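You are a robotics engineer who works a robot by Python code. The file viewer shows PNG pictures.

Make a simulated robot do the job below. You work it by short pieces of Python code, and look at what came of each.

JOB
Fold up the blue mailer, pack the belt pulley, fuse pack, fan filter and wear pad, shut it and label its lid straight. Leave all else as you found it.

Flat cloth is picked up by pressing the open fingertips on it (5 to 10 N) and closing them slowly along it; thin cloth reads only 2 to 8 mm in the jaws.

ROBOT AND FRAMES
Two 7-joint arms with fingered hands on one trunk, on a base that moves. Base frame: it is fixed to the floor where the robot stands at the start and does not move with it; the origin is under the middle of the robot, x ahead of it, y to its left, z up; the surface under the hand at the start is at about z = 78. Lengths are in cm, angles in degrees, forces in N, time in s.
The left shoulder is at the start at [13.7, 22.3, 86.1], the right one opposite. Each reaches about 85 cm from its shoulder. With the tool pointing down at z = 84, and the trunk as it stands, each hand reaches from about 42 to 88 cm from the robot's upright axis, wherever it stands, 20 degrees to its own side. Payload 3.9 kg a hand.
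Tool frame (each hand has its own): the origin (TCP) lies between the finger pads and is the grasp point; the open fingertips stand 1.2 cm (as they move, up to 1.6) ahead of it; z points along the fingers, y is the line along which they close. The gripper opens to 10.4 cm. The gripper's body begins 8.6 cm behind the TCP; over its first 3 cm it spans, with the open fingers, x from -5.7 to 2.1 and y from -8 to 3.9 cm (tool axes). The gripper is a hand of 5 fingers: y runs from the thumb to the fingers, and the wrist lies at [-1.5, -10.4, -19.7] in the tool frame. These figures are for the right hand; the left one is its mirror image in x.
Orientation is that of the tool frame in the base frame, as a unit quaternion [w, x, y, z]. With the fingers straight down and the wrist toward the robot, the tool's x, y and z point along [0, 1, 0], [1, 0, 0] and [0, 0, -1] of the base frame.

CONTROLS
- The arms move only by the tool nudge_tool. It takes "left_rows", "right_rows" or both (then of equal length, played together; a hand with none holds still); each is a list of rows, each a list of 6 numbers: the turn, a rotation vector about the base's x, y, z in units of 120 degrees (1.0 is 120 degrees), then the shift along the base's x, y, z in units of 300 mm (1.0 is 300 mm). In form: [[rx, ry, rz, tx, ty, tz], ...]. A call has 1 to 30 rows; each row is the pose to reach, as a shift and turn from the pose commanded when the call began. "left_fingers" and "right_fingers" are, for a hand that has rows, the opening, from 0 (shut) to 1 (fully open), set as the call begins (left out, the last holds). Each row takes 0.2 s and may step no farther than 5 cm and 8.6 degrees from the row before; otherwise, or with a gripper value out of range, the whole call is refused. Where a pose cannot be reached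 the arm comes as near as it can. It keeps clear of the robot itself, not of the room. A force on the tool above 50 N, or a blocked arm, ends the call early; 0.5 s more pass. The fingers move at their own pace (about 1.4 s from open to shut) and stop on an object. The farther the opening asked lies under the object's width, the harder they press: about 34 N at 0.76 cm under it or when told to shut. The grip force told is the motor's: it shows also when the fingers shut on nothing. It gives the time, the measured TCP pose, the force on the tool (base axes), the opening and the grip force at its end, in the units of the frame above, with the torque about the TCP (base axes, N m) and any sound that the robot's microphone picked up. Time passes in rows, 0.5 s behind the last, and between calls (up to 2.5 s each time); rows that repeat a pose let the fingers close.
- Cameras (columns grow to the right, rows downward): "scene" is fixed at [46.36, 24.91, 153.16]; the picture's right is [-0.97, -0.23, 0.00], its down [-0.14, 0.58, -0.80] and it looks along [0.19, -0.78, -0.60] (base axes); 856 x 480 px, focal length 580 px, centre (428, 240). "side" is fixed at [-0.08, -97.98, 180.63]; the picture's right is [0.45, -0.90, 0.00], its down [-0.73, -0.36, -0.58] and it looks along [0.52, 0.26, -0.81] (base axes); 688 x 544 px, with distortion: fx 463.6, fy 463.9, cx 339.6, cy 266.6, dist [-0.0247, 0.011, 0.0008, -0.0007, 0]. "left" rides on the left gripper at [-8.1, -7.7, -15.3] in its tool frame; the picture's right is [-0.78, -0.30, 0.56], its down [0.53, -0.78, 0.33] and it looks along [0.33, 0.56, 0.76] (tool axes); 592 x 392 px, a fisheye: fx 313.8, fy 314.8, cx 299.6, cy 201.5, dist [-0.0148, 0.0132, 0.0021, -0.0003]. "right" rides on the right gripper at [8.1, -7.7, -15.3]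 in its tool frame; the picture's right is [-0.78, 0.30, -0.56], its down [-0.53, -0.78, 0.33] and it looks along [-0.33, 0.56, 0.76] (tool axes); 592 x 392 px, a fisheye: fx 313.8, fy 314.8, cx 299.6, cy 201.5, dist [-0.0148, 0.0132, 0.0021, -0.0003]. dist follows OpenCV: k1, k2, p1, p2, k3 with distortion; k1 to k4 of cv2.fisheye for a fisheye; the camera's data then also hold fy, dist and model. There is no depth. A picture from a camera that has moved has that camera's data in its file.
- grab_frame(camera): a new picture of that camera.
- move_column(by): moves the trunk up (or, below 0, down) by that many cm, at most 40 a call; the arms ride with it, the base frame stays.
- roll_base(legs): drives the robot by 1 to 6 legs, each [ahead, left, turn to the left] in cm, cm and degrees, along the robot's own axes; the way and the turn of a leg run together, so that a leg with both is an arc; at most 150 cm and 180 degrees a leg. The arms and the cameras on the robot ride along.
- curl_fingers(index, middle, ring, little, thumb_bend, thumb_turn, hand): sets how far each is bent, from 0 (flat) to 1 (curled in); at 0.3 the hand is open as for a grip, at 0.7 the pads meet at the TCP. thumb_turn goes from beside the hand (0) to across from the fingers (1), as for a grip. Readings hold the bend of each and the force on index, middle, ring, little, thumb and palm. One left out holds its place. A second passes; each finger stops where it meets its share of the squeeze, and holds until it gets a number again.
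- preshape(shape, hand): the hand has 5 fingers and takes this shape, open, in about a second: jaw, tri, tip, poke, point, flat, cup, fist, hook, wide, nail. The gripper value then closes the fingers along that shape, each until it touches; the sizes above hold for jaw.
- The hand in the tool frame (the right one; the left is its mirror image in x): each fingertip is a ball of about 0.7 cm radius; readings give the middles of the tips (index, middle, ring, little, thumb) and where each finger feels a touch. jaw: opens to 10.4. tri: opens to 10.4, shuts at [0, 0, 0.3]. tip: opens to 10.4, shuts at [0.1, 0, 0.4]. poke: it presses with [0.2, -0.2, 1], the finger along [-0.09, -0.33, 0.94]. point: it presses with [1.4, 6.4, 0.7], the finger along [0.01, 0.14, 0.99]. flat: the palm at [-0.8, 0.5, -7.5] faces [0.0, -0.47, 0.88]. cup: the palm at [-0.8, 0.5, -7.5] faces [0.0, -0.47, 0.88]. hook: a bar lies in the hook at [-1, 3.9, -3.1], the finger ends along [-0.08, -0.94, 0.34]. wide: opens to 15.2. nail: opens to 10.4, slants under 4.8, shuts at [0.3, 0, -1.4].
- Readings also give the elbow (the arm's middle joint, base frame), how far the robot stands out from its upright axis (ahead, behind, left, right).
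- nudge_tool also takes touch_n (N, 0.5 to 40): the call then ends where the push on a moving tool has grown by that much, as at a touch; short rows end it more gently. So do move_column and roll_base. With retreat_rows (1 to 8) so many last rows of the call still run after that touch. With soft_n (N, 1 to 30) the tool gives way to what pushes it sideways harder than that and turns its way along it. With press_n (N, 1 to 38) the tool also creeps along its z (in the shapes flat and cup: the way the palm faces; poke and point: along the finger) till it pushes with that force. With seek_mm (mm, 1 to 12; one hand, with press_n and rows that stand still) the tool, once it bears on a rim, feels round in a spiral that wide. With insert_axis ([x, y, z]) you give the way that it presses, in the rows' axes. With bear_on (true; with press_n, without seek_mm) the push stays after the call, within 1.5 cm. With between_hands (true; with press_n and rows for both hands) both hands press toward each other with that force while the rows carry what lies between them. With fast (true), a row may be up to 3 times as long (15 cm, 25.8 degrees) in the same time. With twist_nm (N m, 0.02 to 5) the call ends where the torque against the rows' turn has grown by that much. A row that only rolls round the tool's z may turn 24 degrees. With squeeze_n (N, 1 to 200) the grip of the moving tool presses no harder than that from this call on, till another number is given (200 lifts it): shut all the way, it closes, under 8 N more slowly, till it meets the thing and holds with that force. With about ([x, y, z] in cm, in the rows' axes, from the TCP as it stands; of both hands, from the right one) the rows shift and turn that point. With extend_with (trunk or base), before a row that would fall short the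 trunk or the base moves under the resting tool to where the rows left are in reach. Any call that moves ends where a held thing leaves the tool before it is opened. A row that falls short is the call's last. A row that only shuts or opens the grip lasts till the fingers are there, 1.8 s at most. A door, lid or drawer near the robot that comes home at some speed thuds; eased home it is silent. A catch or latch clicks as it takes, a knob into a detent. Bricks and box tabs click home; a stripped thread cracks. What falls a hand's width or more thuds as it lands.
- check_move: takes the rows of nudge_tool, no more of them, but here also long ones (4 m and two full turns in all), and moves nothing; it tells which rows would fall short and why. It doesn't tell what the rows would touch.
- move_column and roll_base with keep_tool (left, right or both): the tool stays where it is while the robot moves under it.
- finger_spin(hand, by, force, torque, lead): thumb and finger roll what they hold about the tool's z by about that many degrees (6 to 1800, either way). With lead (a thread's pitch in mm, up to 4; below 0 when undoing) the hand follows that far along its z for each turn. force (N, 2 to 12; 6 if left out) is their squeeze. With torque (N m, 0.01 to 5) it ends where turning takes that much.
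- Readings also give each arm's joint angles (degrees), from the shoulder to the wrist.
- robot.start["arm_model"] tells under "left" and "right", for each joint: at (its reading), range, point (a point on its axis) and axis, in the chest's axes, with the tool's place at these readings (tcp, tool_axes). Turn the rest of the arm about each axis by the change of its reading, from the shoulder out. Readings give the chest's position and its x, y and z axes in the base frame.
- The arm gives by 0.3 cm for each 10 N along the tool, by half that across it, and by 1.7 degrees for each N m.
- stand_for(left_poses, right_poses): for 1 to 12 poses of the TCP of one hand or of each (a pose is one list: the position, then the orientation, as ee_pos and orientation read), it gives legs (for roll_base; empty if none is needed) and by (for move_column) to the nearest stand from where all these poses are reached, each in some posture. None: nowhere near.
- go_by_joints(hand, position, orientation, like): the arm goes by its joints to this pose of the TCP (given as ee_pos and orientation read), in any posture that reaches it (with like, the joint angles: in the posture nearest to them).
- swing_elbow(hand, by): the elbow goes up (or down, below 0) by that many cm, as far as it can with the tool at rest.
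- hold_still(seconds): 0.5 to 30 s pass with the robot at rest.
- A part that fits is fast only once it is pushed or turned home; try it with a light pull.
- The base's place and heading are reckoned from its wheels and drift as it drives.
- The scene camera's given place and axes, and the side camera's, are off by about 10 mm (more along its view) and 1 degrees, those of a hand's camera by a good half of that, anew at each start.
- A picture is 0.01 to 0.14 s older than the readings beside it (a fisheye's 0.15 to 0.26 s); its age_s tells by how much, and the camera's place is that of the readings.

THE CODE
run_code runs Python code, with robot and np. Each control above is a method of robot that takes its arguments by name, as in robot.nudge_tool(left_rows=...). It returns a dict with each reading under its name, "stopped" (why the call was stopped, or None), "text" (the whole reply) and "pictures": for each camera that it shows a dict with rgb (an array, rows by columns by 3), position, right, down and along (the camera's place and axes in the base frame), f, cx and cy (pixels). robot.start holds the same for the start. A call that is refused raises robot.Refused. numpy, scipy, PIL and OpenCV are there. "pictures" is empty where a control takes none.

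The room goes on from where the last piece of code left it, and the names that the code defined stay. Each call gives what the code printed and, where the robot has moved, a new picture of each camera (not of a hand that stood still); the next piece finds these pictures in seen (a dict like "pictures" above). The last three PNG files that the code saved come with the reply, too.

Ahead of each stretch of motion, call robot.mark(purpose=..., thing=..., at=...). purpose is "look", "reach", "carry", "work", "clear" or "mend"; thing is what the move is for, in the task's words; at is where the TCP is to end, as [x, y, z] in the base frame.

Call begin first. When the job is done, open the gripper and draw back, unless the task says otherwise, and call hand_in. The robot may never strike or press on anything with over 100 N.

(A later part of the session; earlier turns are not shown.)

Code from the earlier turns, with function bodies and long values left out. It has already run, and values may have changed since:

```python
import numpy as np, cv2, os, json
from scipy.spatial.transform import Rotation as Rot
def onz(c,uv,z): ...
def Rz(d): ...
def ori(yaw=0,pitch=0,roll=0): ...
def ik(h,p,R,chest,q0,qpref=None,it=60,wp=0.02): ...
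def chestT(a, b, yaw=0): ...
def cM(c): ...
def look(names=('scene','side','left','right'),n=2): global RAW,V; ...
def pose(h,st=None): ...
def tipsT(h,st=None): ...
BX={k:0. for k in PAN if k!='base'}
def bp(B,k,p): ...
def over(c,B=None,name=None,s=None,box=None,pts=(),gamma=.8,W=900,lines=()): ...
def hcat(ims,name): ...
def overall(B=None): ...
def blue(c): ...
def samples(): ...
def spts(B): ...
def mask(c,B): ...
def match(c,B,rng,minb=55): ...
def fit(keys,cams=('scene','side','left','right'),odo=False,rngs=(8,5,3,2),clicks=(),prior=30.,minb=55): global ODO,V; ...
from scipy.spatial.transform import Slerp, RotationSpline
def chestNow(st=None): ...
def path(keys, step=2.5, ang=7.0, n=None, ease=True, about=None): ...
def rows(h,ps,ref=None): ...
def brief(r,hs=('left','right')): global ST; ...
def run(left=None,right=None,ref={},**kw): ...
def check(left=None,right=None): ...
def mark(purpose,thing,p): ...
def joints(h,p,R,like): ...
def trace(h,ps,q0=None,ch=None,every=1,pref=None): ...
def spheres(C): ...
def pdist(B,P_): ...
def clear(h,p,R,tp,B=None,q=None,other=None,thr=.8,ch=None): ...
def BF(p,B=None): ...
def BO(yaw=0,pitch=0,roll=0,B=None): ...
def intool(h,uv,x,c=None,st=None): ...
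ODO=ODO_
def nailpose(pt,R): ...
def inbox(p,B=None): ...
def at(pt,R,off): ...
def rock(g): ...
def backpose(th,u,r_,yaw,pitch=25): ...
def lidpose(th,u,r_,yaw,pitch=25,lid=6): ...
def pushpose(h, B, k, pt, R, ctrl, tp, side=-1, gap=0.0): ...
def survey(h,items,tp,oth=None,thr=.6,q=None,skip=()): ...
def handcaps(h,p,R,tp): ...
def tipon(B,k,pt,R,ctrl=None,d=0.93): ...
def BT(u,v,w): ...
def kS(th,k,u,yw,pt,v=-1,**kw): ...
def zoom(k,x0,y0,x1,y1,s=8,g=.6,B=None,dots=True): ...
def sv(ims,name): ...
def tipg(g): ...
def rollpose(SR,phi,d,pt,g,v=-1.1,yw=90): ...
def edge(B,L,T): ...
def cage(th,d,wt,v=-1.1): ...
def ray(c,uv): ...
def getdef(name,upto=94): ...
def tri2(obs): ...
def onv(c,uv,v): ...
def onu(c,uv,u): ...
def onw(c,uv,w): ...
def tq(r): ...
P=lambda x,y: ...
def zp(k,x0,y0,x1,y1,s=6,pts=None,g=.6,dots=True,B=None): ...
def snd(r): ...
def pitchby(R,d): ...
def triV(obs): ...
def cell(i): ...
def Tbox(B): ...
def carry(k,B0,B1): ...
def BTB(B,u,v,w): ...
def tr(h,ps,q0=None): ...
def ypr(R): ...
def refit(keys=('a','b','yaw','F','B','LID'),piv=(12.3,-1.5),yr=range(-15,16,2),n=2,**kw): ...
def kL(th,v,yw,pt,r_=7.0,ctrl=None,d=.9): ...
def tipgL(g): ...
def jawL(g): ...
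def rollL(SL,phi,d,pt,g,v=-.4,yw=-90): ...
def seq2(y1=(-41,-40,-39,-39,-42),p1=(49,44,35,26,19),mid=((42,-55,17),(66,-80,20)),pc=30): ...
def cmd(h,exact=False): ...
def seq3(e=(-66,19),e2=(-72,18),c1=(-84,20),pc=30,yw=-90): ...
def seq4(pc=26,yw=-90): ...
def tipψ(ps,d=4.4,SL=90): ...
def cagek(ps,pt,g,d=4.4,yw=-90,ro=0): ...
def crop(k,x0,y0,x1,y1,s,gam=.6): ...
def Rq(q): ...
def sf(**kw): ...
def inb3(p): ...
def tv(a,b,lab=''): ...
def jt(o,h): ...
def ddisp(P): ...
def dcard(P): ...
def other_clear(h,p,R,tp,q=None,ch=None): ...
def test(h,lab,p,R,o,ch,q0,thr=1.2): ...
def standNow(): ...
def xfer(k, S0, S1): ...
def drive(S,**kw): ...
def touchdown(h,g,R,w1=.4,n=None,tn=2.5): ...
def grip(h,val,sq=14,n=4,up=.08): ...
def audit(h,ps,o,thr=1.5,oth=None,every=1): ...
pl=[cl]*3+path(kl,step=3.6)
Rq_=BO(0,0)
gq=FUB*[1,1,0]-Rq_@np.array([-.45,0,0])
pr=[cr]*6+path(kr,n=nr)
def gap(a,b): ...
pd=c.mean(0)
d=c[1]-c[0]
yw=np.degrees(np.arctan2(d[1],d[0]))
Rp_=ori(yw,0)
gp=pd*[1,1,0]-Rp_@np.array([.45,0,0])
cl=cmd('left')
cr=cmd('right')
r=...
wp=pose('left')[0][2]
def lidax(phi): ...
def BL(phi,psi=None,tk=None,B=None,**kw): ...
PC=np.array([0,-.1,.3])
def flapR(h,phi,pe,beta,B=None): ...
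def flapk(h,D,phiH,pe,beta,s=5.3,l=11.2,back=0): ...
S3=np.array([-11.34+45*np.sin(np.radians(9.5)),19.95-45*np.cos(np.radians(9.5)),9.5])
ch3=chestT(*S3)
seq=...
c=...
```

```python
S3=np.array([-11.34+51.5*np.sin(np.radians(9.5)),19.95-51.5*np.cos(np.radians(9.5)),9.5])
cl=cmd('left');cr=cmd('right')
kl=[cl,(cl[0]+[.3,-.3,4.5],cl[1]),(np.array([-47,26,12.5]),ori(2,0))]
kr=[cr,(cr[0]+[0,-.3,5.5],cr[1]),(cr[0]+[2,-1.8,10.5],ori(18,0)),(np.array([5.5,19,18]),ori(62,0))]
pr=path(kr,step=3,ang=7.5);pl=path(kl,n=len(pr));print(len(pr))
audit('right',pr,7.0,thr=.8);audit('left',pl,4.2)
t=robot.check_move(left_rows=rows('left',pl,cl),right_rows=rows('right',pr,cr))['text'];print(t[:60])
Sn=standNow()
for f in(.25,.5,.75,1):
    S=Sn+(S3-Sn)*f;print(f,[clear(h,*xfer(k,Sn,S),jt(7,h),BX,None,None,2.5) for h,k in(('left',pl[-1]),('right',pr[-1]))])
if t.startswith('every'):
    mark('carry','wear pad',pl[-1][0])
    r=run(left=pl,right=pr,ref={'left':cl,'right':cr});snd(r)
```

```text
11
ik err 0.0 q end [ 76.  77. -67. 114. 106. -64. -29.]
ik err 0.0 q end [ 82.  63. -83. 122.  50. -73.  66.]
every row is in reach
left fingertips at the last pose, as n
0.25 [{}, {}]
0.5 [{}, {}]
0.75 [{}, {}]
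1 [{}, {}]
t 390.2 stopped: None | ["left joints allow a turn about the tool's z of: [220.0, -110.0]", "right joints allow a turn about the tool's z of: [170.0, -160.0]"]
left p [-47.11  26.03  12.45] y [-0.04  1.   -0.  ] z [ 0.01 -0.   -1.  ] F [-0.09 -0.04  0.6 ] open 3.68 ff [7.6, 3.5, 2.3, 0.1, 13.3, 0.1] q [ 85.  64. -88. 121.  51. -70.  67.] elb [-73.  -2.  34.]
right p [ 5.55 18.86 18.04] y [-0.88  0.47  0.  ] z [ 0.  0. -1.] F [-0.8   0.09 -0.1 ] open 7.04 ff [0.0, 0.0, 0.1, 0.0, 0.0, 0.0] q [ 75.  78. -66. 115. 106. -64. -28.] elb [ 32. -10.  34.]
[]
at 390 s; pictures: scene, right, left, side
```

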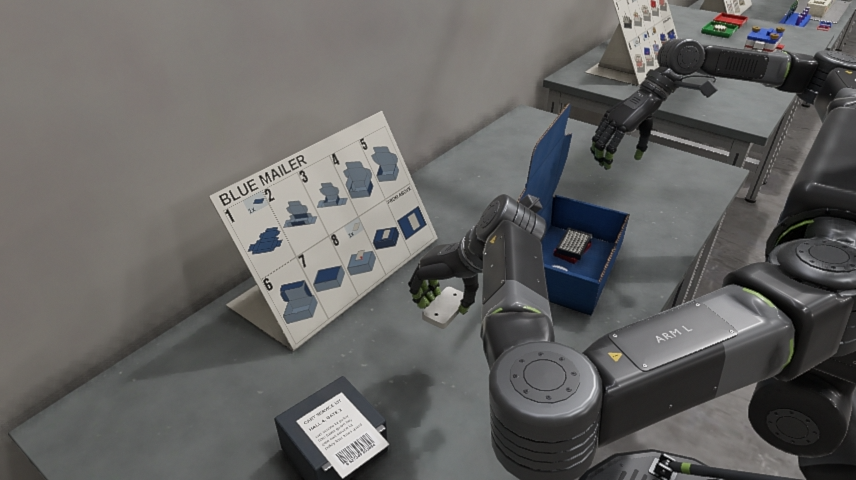

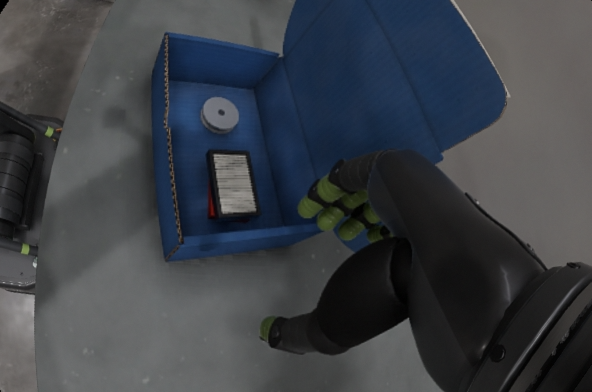

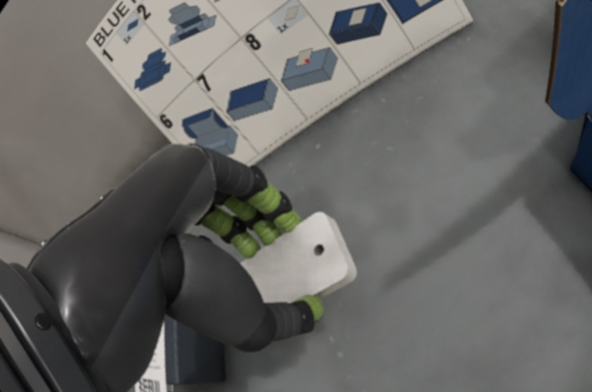

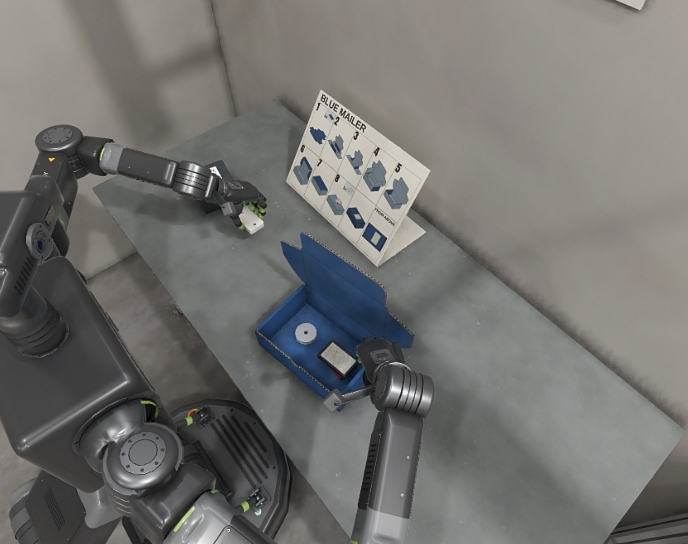

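```python
mark('carry','wear pad',BT(-25,-5,12.5))
r=drive(S3)
look(n=3);fit(['a','b','yaw','B','LID','DL','DR','TK'],cams=('scene','side'))
print('odo fit');ODO0=ODO.copy();fit([],('left','right'),odo=True)
overall()
print(onw(V['side'],(305.3,332),1.8))
```

```text
leg [-11.  -18.7   9.7]
t 392.4 stopped: None | []
left p [-35.38  11.56  12.63] y [-0.22  0.98 -0.  ] z [ 0.01 -0.   -1.  ] F [ 0.   0.  -0.7] open 3.63 ff [7.7, 3.8, 1.3, 0.0, 12.9, 0.0] q [ 85.  63. -88. 121.  51. -70.  68.] elb [-56. -20.  34.]
right p [17.71 13.93 17.95] y [-0.95  0.31  0.  ] z [-0.  0. -1.] F [-0.26  0.1  -0.2 ] open 7.04 ff [0.1, 0.0, 0.1, 0.0, 0.1, 0.1] q [ 75.  78. -66. 115. 106. -64. -28.] elb [ 48. -10.  34.]
[ -2.71 -31.01   9.7 ]
{'a': (-11.34, 0.0), 'b': (19.96, 0.0), 'yaw': (9.43, 0.1), 'B': (85.54, 0.6), 'LID': (7.4, 0.8), 'DL': (0.04, 0.8), 'DR': (0.44, 1.1), 'TK': (1.4, 0.9)} ODO [-0.5  0.   0. ] {'scene': 215, 'side': 301} med 0.25
odo fit
{} ODO [-0.44  0.12 -0.32] {'left': 46, 'right': 173} med 0.27
[-5.75  0.99  1.8 ]
at 392 s; pictures: scene, right, left, side, a.png, b.png
```

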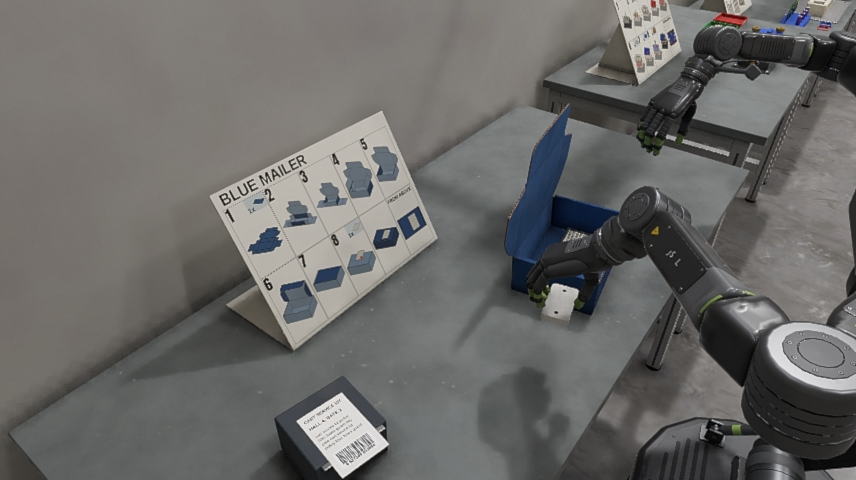

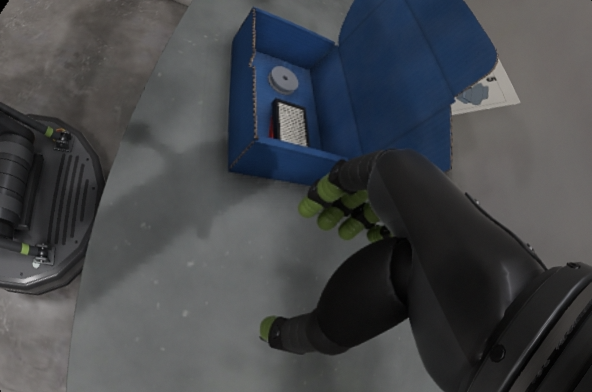

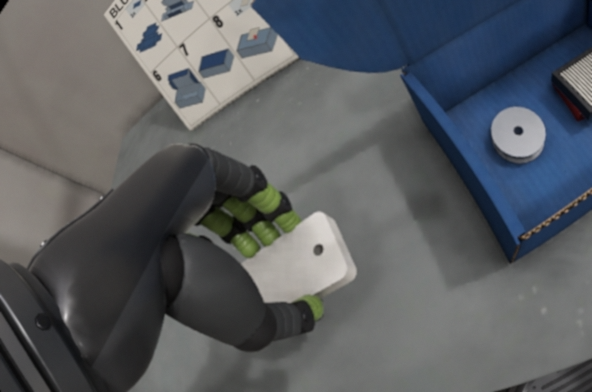

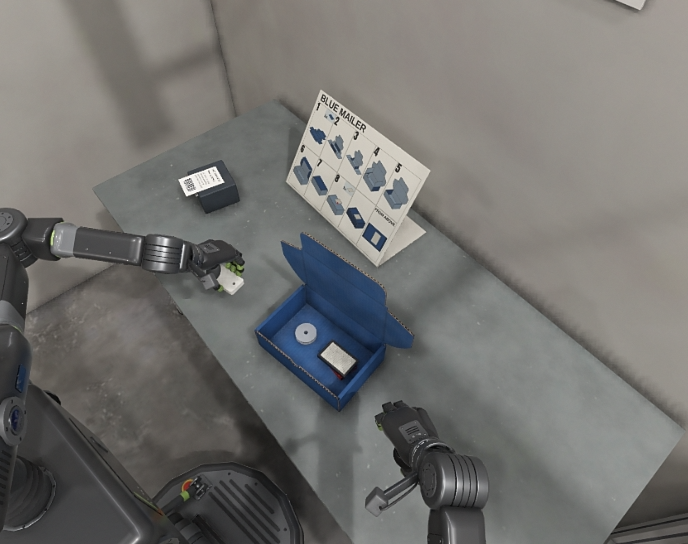

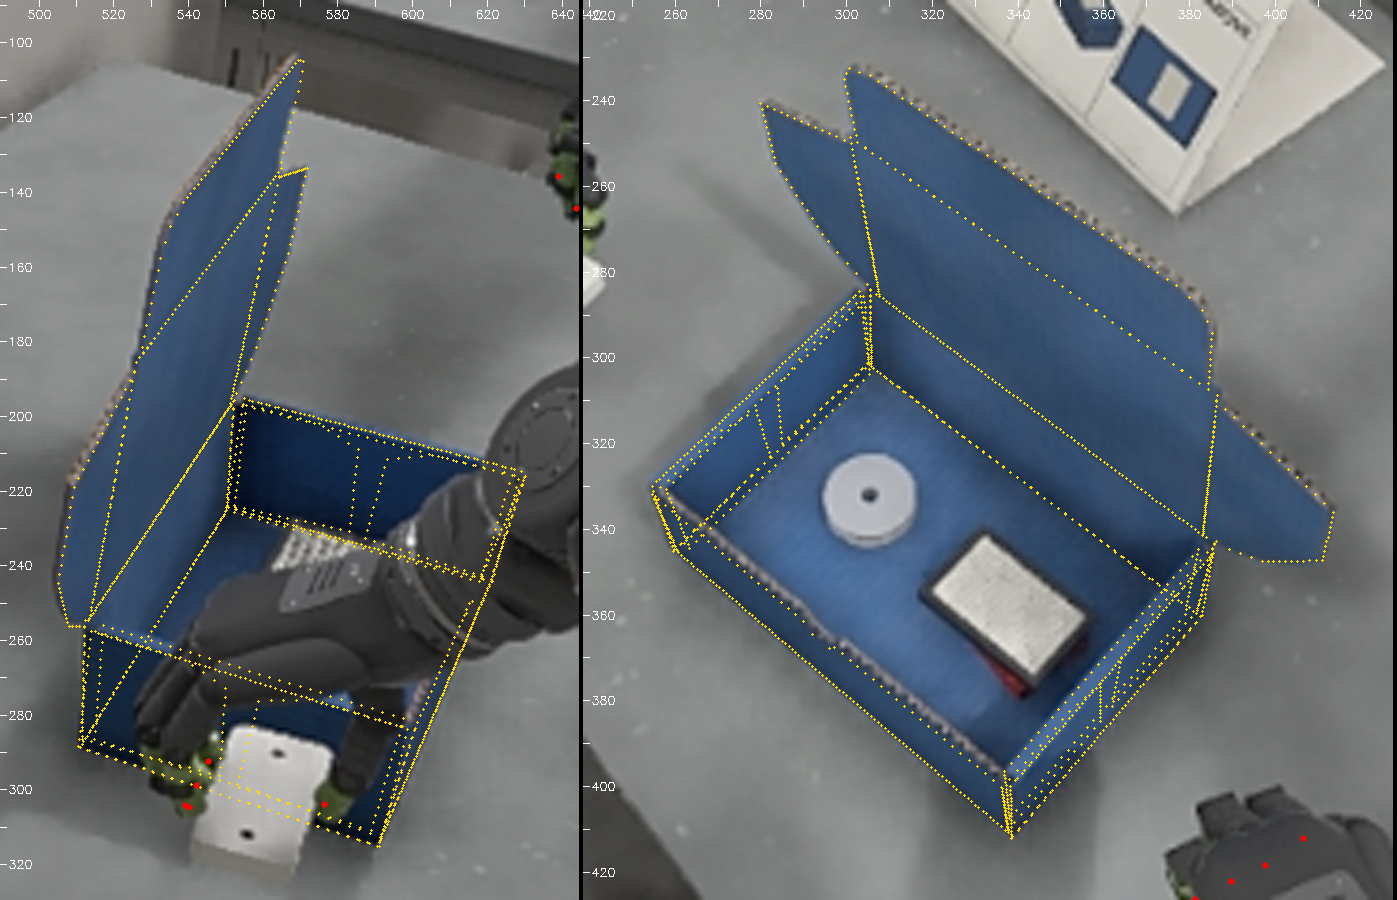

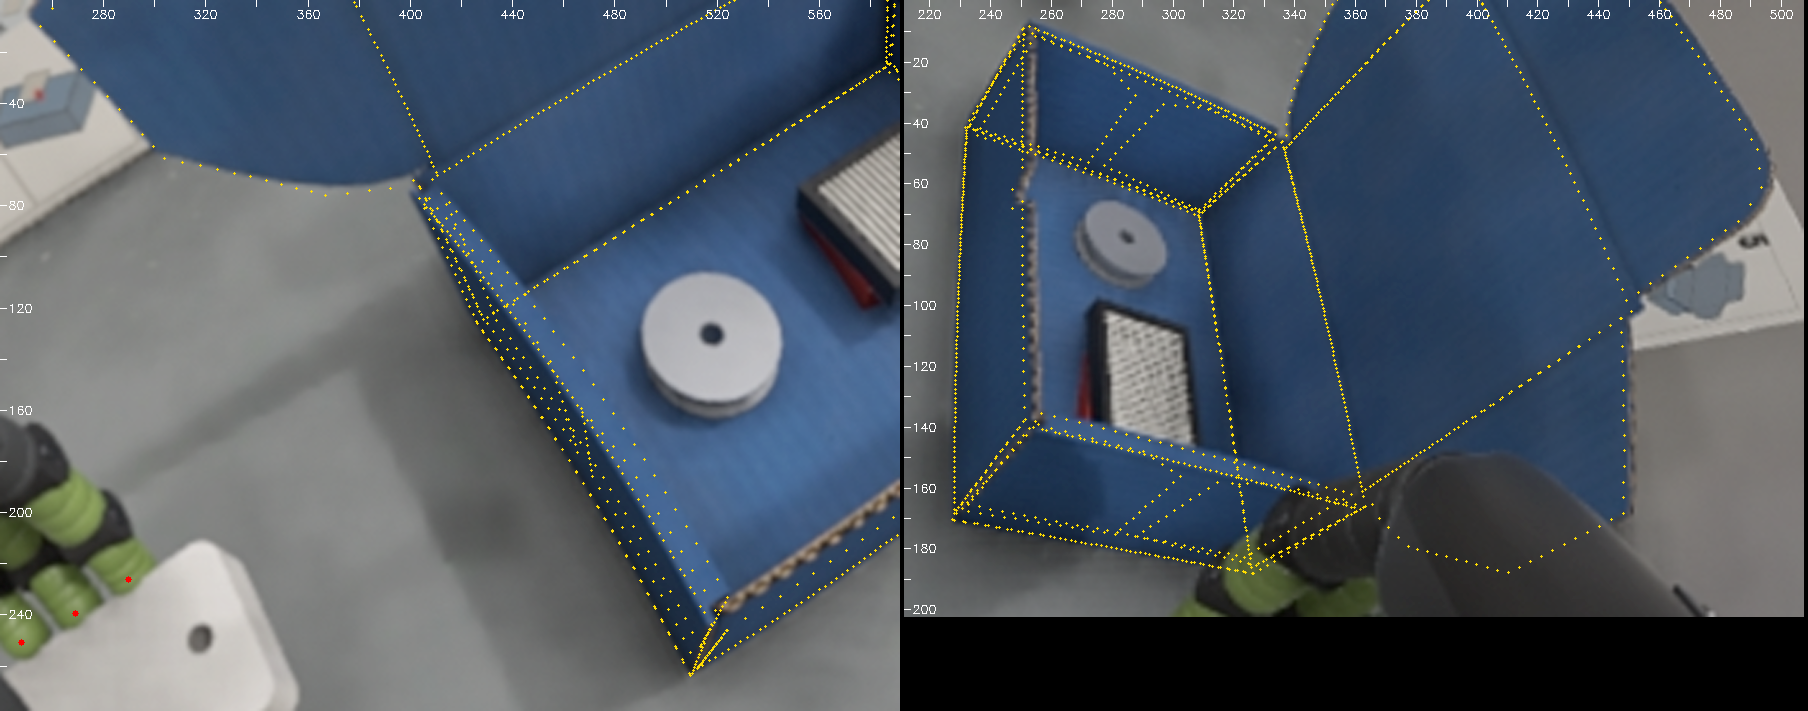

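```python
BX.update(F=88.5,DL=0,DR=0,TK=1)
cl=cmd('left');cr=cmd('right');Rr=BO(-10,0);gr=BT(-5.6,1.0,0)-Rr@np.array([.45,0,0])
kl=[cl,(BT(-13,-1.3,12.4),BO(-5,0)),(gr+[-.6,-.2,9.3],Rr),(gr+[0,0,wp+1.8+.9],Rr)]
kpre=flapk('right',BL(87,0),87,32,50,back=5)
kmid=(BT(26,-3,22),Slerp([0,1],Rot.from_matrix([cr[1],kpre[1]]))(.55).as_matrix())
pr=path([cr,kmid,kpre],step=3,ang=7);pl=path(kl,n=len(pr));print(len(pr))
audit('right',pr,6.0,thr=1.2);audit('left',pl,4.2)
t=robot.check_move(left_rows=rows('left',pl,cl),right_rows=rows('right',pr,cr))['text'];print(t[:300])
kg=flapk('right',BL(87,0),87,32,50)
print(robot.check_move(right_rows=rows('right',pr+path([kpre,kg],n=3),cr))['text'][:200])
```

```text
15
ik err 0.0 q end [  82.   35.  -57.   54.  119. -101. -138.]
ik err 0.0 q end [ 76.  29. -90.  99.  39. -69.  70.]
every row is in reach
left fingertips at the last pose, as now bent (base frame): [[43.2, -69.5, 81.6], [44.0, -67.9, 81.6], [44.7, -66.4, 81.9], [44.9, -64.9, 83.2], [38.6, -66.8, 81.7]]
right fingertips at the last pose, as now bent (base frame): [[37.1, -90.5, 100.1], [37.9, -89.5, 101.2], [38.6,
every row is in reach
right fingertips at the last pose, as now bent (base frame): [[39.6, -88.3, 96.4], [40.4, -87.3, 97.5], [41.0, -86.6, 98.8], [41.2, -86.2, 100.9], [45.7, -93.9, 97.2]]
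at 392 s; pictures: scene, side
```

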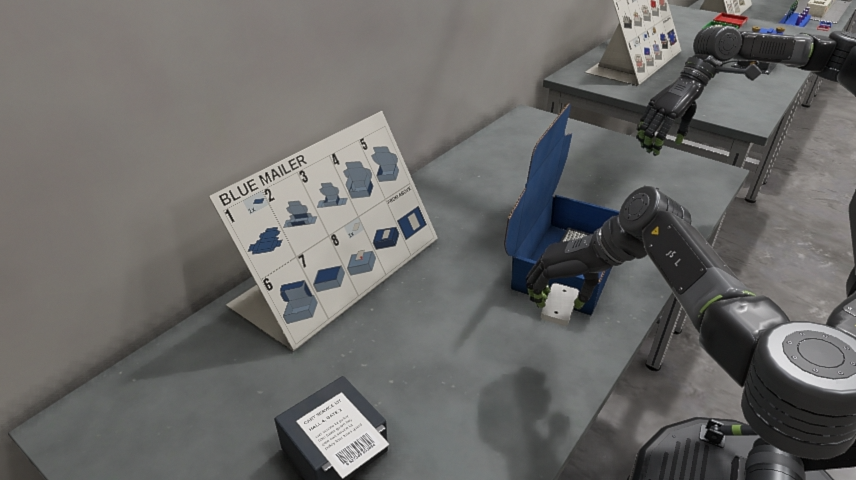

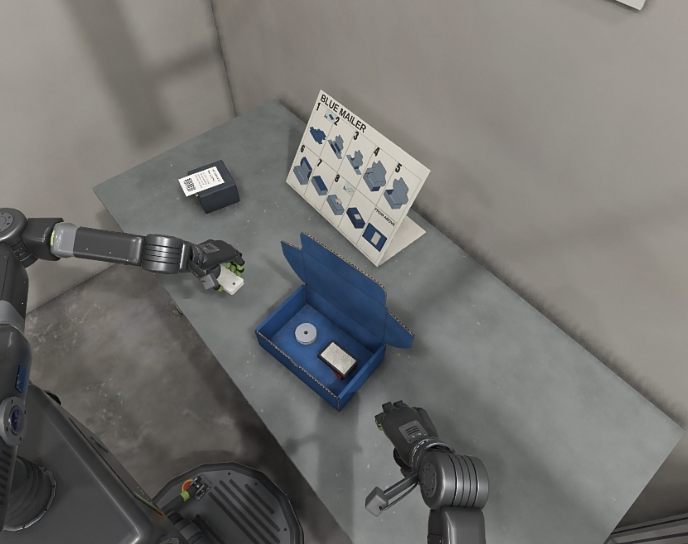

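```python
mark('carry','wear pad',gr+[0,0,wp+1.8])
r=run(left=pl,right=pr,ref={'left':cl,'right':cr},right_fingers=.58);snd(r)
if r['stopped'] is None and r['left_finger forces'][4]>2:
    r=touchdown('left',gr,Rr,w1=wp+1.1);snd(r)
look(n=2);print(inbox(tipsT('left')).round(2),r.get('left_touch'));overall()
cl=cmd('left')
kpl=flapk('left',BL(87,0),87,32,50,back=5)
Rm=Slerp([0,1],Rot.from_matrix([BO(-25,0),kpl[1]]))
kl=[cl,(cl[0]+[0,-.3,5],cl[1]),(BT(-8,-1.5,12.8),BO(-25,0)),(BT(-17,-2.5,19),Rm(.4).as_matrix()),(BT(-21.5,1.5,23),Rm(.78).as_matrix()),kpl]
pl=[cl]*2+path(kl,step=3,ang=7.5);print(len(pl));audit('left',pl,6.0,thr=1.2,oth=handcaps('right',*pose('right'),jt(6,'right')))
print(robot.check_move(left_rows=rows('left',pl+path([kpl,flapk('left',BL(87,0),87,32,50)],n=2),cl))['text'][:500])
```

```text
t 395.8 stopped: None | ["left joints allow a turn about the tool's z of: [150.0, -150.0]", "right joints allow a turn about the tool's z of: [110.0, -50.0]"]
left p [-16.59  20.19   3.72] y [ 0.01  1.   -0.  ] z [-0. -0. -1.] F [-0.07 -0.35  0.3 ] open 3.64 ff [7.4, 4.1, 1.9, 0.0, 13.2, 0.0] q [ 78.  29. -92. 100.  39. -68.  72.] elb [-44.  -5.  28.]
right p [ 7.1  29.24 22.85] y [-0.38 -0.92 -0.04] z [-0.6   0.28 -0.75] F [-0.12  0.28 -0.4 ] open 6.09 ff [0.1, 0.0, 0.0, 0.0, 0.1, 0.0] q [  82.   36.  -58.   56.  120. -101. -137.] elb [32.  6. 32.]
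[]
t 397.3 stopped: stopped in row 4 (left hand): the force on the tool changed by as much as was asked; the commanded pose now lies on the row's line, as far along as the tool got | ["left joints allow a turn about the tool's z of: [150.0, -150.0]", "stopped in row 4 (left hand): the force on the tool changed by as much as was asked; the commanded pose now lies on the row's line, as far along as the tool got"]
left p [-16.52  20.05   2.79] y [0.01 1.   0.  ] z [ 0.  0. -1.] F [-0.28 -0.12  1.8 ] open 3.65 ff [7.5, 4.1, 1.8, 0.0, 13.3, 0.0] q [ 76.  29. -93. 100.  38. -67.  72.] elb [-44.  -6.  27.]
["stopped in row 4 (left hand): the force on the tool changed by as much as was asked; the commanded pose now lies on the row's line, as far along as the tool got"]
[[-4.01  3.33  2.41]
 [-5.74  3.62  2.41]
 [-7.41  3.92  2.79]
 [-8.93  3.84  3.92]
 [-5.61 -1.88  2.46]] [[-0.54, 2.12, 0.32], [1.1, 1.97, 0.36], [2.75, 2.08, 0.0], None, [0.02, -2.31, 0.35]]
24
ik err 0.0 q end [  82.   36.  -58.   55.  120. -100. -137.]
every row is in reach
left fingertips at the last pose, as now bent (base frame): [[48.1, -58.7, 96.4], [48.5, -59.9, 97.6], [48.7, -60.9, 99.0], [49.1, -61.1, 100.9], [53.3, -57.3, 97.1]]
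at 397 s; pictures: scene, right, left, side, a.png, b.png
```

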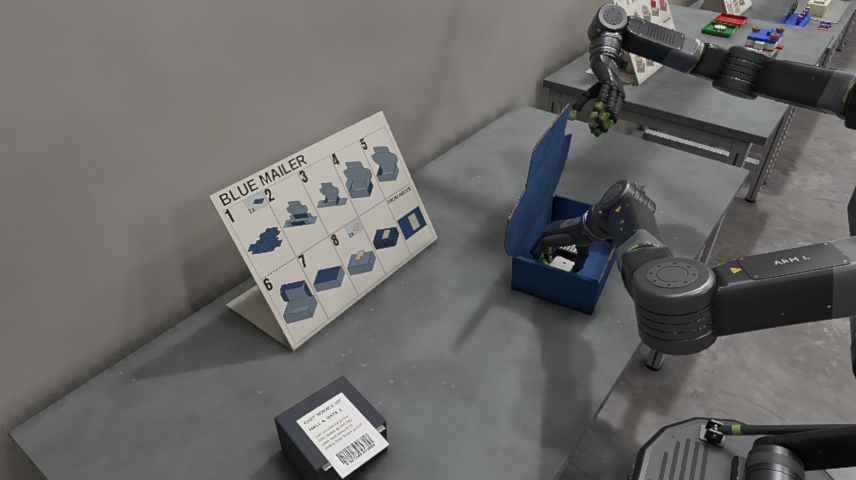

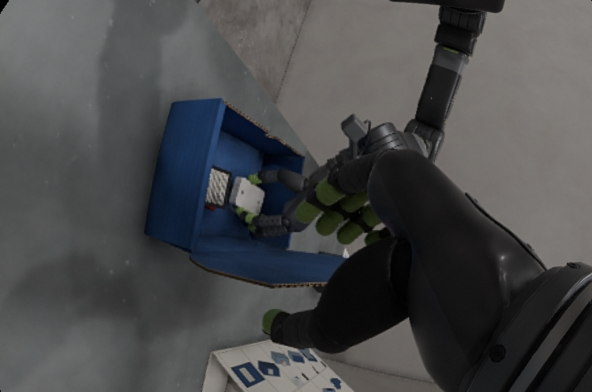

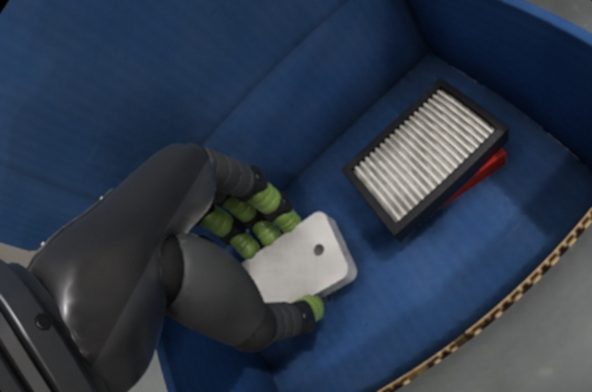

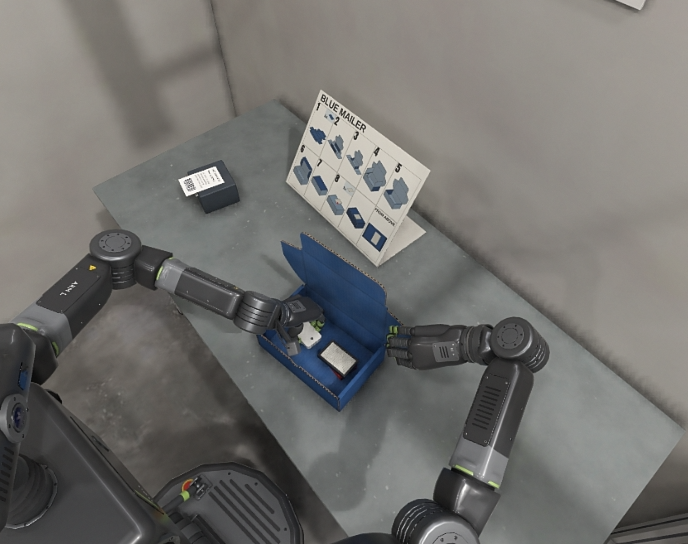

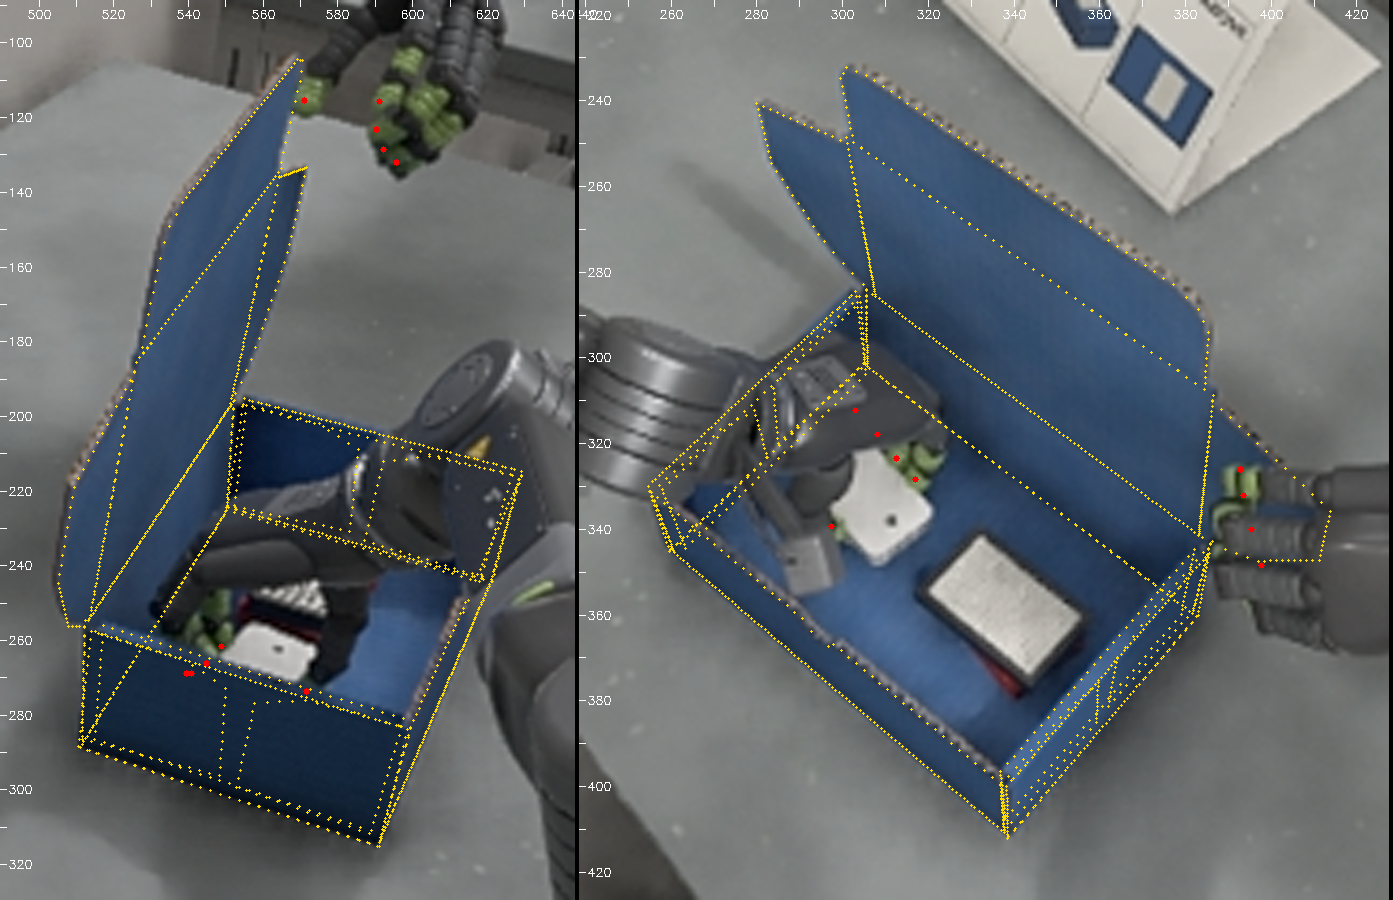

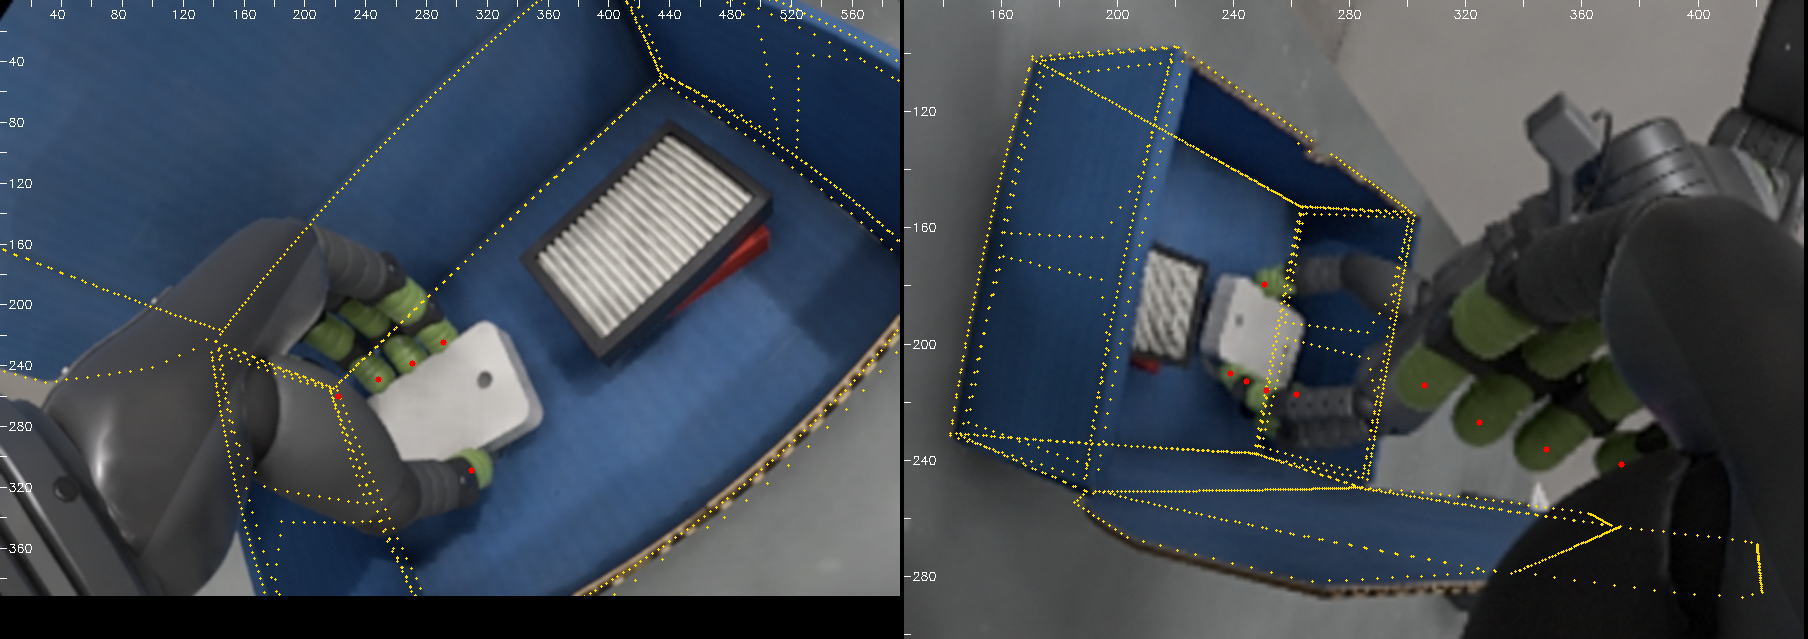

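```python
cr=cmd('right');kgl=flapk('left',BL(87,0),87,32,50);kgr=flapk('right',BL(87,0),87,32,50)
pl=[cl]*2+path(kl+[kgl],step=3,ang=7.5);pr=[cr]*(len(pl)-4)+path([cr,kgr],n=4);print(len(pl))
audit('left',pl,6.0,thr=.8)
mark('reach',"side flaps of the mailer's lid",kgl[0])
r=run(left=pl,right=pr,ref={'left':cl,'right':cr},left_fingers=.58);snd(r)
look(n=2);fit(['a','b','yaw','B','LID','DL','DR']);overall()
print(inbox(tipsT('left')).round(2),inbox(tipsT('right')).round(2))
```

```text
26
ik err 0.0 q end [  81.   30.  -59.   49.  117.  -98. -141.]
t 404.9 stopped: None | ["left joints allow a turn about the tool's z of: [40.0, -150.0]", "right joints allow a turn about the tool's z of: [110.0, -40.0]"]
left p [-29.39  24.84  19.  ] y [ 0.66 -0.75 -0.04] z [ 0.48  0.47 -0.75] F [0.76 0.   0.4 ] open 6.06 ff [0.0, 0.0, 0.0, 0.0, 0.0, 0.0] q [  85.   33.  -71.   51.  127.  -94. -143.] elb [-46.  -6.  33.]
right p [ 3.97 30.55 18.87] y [-0.38 -0.92 -0.04] z [-0.6   0.28 -0.75] F [ 0.11 -0.5   0.1 ] open 6.09 ff [0.0, 0.0, 0.0, 0.1, 0.0, 0.0] q [  80.   31.  -59.   50.  117.  -98. -140.] elb [29.  7. 31.]
[]
{'a': (-11.35, 0.0), 'b': (19.97, 0.0), 'yaw': (9.47, 0.1), 'B': (85.18, 0.4), 'LID': (8.05, 0.6), 'DL': (0.12, 0.7), 'DR': (-0.52, 0.8)} ODO [-0.44  0.12 -0.32] {'scene': 186, 'side': 228, 'left': 148, 'right': 110} med 0.39
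[[-15.27   4.59  18.15]
 [-14.08   5.17  19.28]
 [-13.18   5.6   20.67]
 [-12.77   5.62  22.6 ]
 [-18.81  11.19  18.93]] [[15.09  4.73 18.  ]
 [13.95  5.36 19.12]
 [13.05  5.73 20.63]
 [12.63  5.8  22.46]
 [18.68 11.2  18.84]]
at 405 s; pictures: scene, right, left, side, a.png, b.png
```

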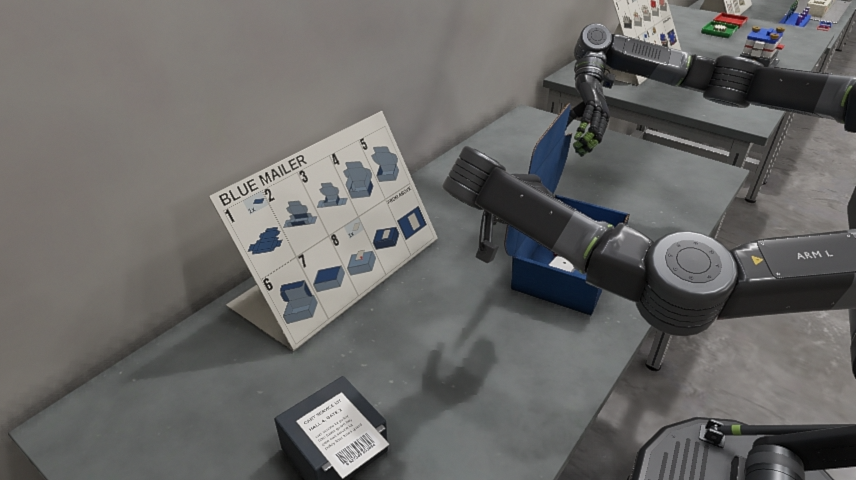

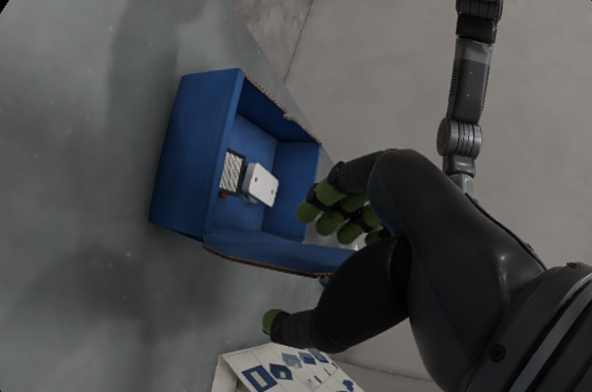

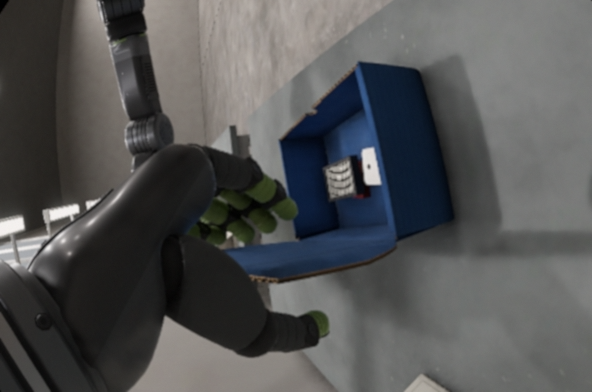

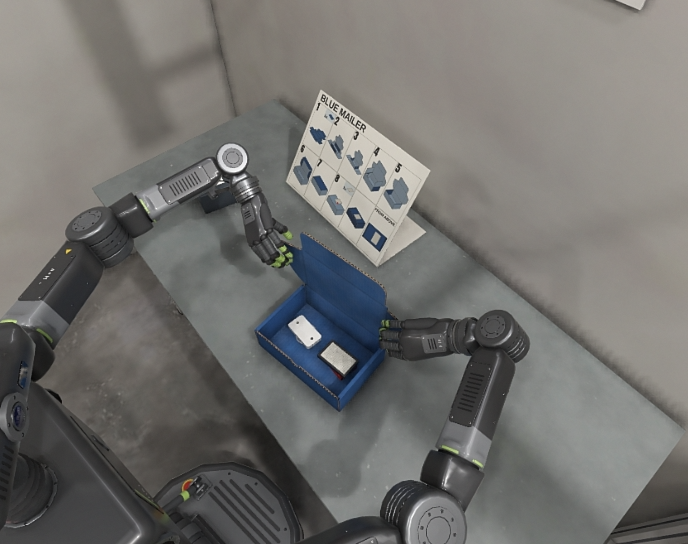

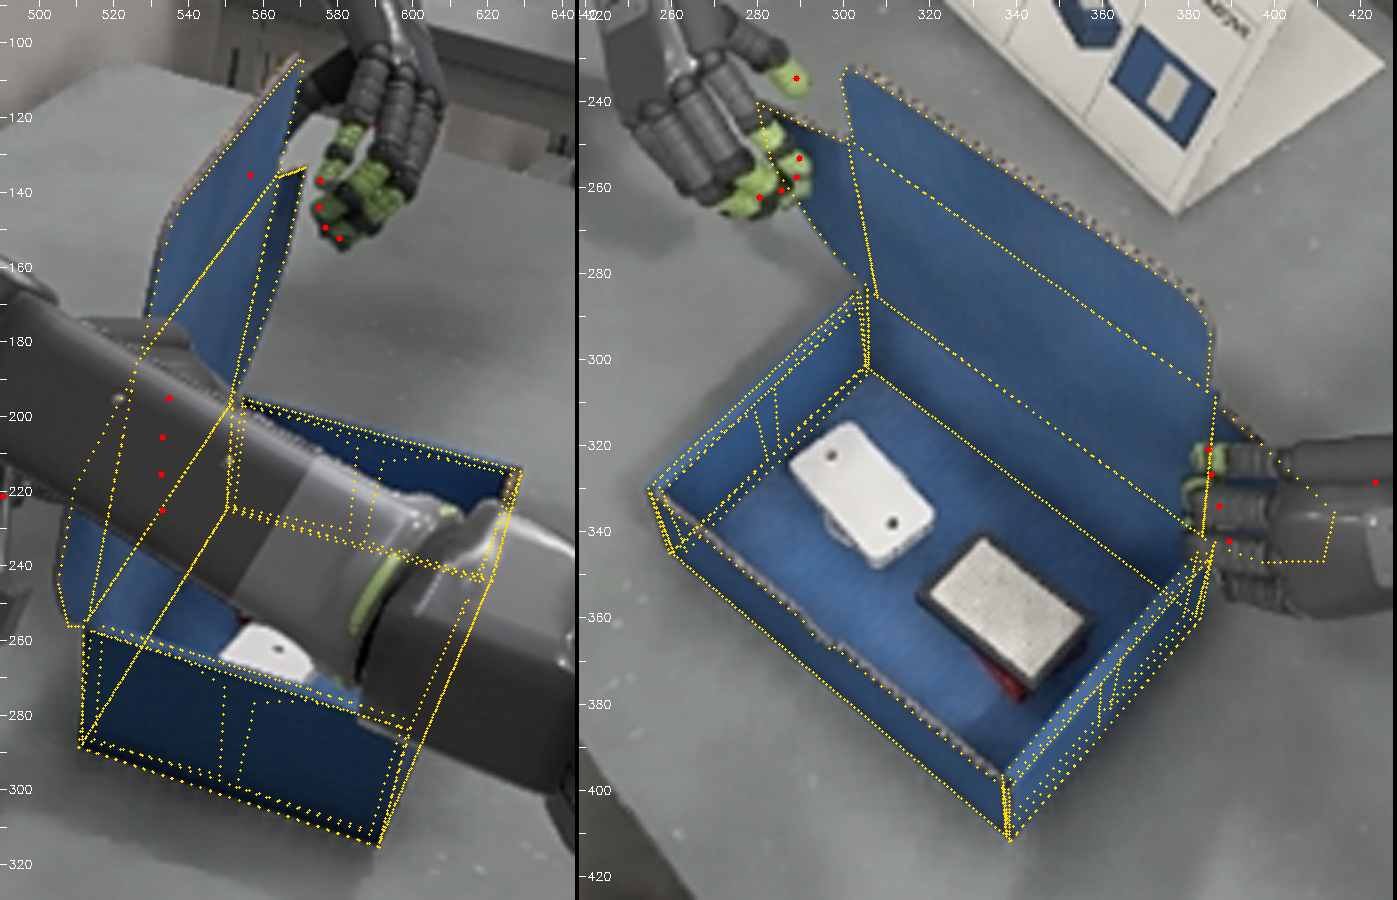

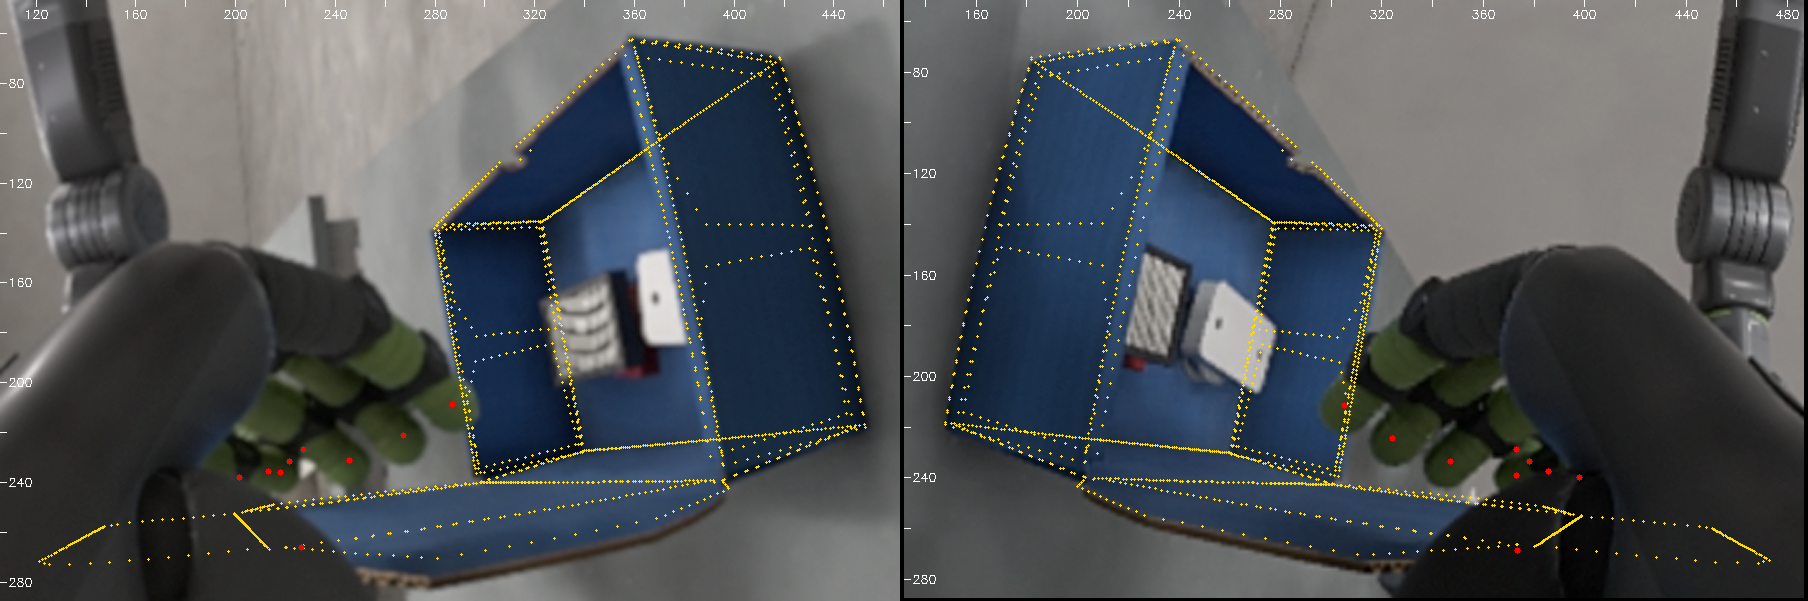

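```python
cl=cmd('left');cr=cmd('right');SS=dict(s=4.9,l=11.0)
def both(keys,n,**kw):
    out={}
    for h,c in(('left',cmd('left')),('right',cmd('right'))):
        out[h]=(path([c]+[flapk(h,D,ph,pe,be,**kw) for D,ph,pe,be in keys],n=n,about=PC,ease=n>5),c)
    return out
P2=both([(BL(87,0),87,32,50),(BL(87,8),87,34,50)],4,**SS)
mark('work',"side flaps of the mailer's lid",P2['left'][0][-1][0])
r=run(left=P2['left'][0]+[P2['left'][0][-1]]*2,right=P2['right'][0]+[P2['right'][0][-1]]*2,ref={h:P2[h][1] for h in P2},left_fingers=0,right_fingers=0,squeeze_n=12);snd(r)
print(r['left_fingertips'],r['right_fingertips'])
BX.update(DL=15,DR=15)
look(n=2);fit(['a','b','yaw','B','LID','DL','DR'],rngs=(12,8,5,3,2));overall()
print(inbox(tipsT('left')).round(2),inbox(tipsT('right')).round(2))
```

```text
t 406.8 stopped: None | ["left joints allow a turn about the tool's z of: [50.0, -140.0]", "right joints allow a turn about the tool's z of: [110.0, -50.0]"]
left p [-28.76  24.37  18.88] y [ 0.69 -0.73 -0.04] z [ 0.46  0.48 -0.75] F [-0.34  0.29 -0.1 ] open 0.92 ff [0.0, 0.1, 0.5, 0.3, 1.2, 0.1] q [  84.   35.  -70.   55.  127.  -90. -140.] elb [-47.  -7.  32.]
right p [ 3.51 29.91 18.7 ] y [-0.41 -0.91 -0.05] z [-0.59  0.31 -0.75] F [ 0.79 -0.31  0.8 ] open 0.94 ff [0.0, 0.0, 1.4, 0.1, 1.5, 0.0] q [  78.   33.  -58.   56.  117.  -94. -137.] elb [30.  6. 30.]
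[]
[[-0.53, 0.76, 0.51], [1.11, 1.1, 0.4], [2.69, 1.3, 0.13], [4.3, 1.36, -1.3], [-0.1, -1.77, 0.27]] [[0.64, 0.88, 0.38], [-1.11, 1.03, 0.43], [-2.68, 1.41, 0.11], [-4.33, 2.0, -1.19], [0.13, -1.61, 0.4]]
{'a': (-11.36, 0.0), 'b': (19.96, 0.0), 'yaw': (9.49, 0.1), 'B': (85.53, 0.6), 'LID': (7.43, 0.8), 'DL': (4.4, 0.9), 'DR': (2.37, 1.2)} ODO [-0.44  0.12 -0.32] {'scene': 172, 'side': 235, 'left': 98, 'right': 84} med 0.39
[[-16.08   6.59  18.11]
 [-14.91   6.9   19.27]
 [-13.93   7.25  20.51]
 [-13.64   7.27  22.64]
 [-17.34   8.76  18.69]] [[16.03  6.54 17.95]
 [14.8   7.11 19.06]
 [13.75  7.28 20.32]
 [13.06  6.9  22.36]
 [17.08  8.81 18.4 ]]
at 407 s; pictures: scene, right, left, side, a.png, b.png
```

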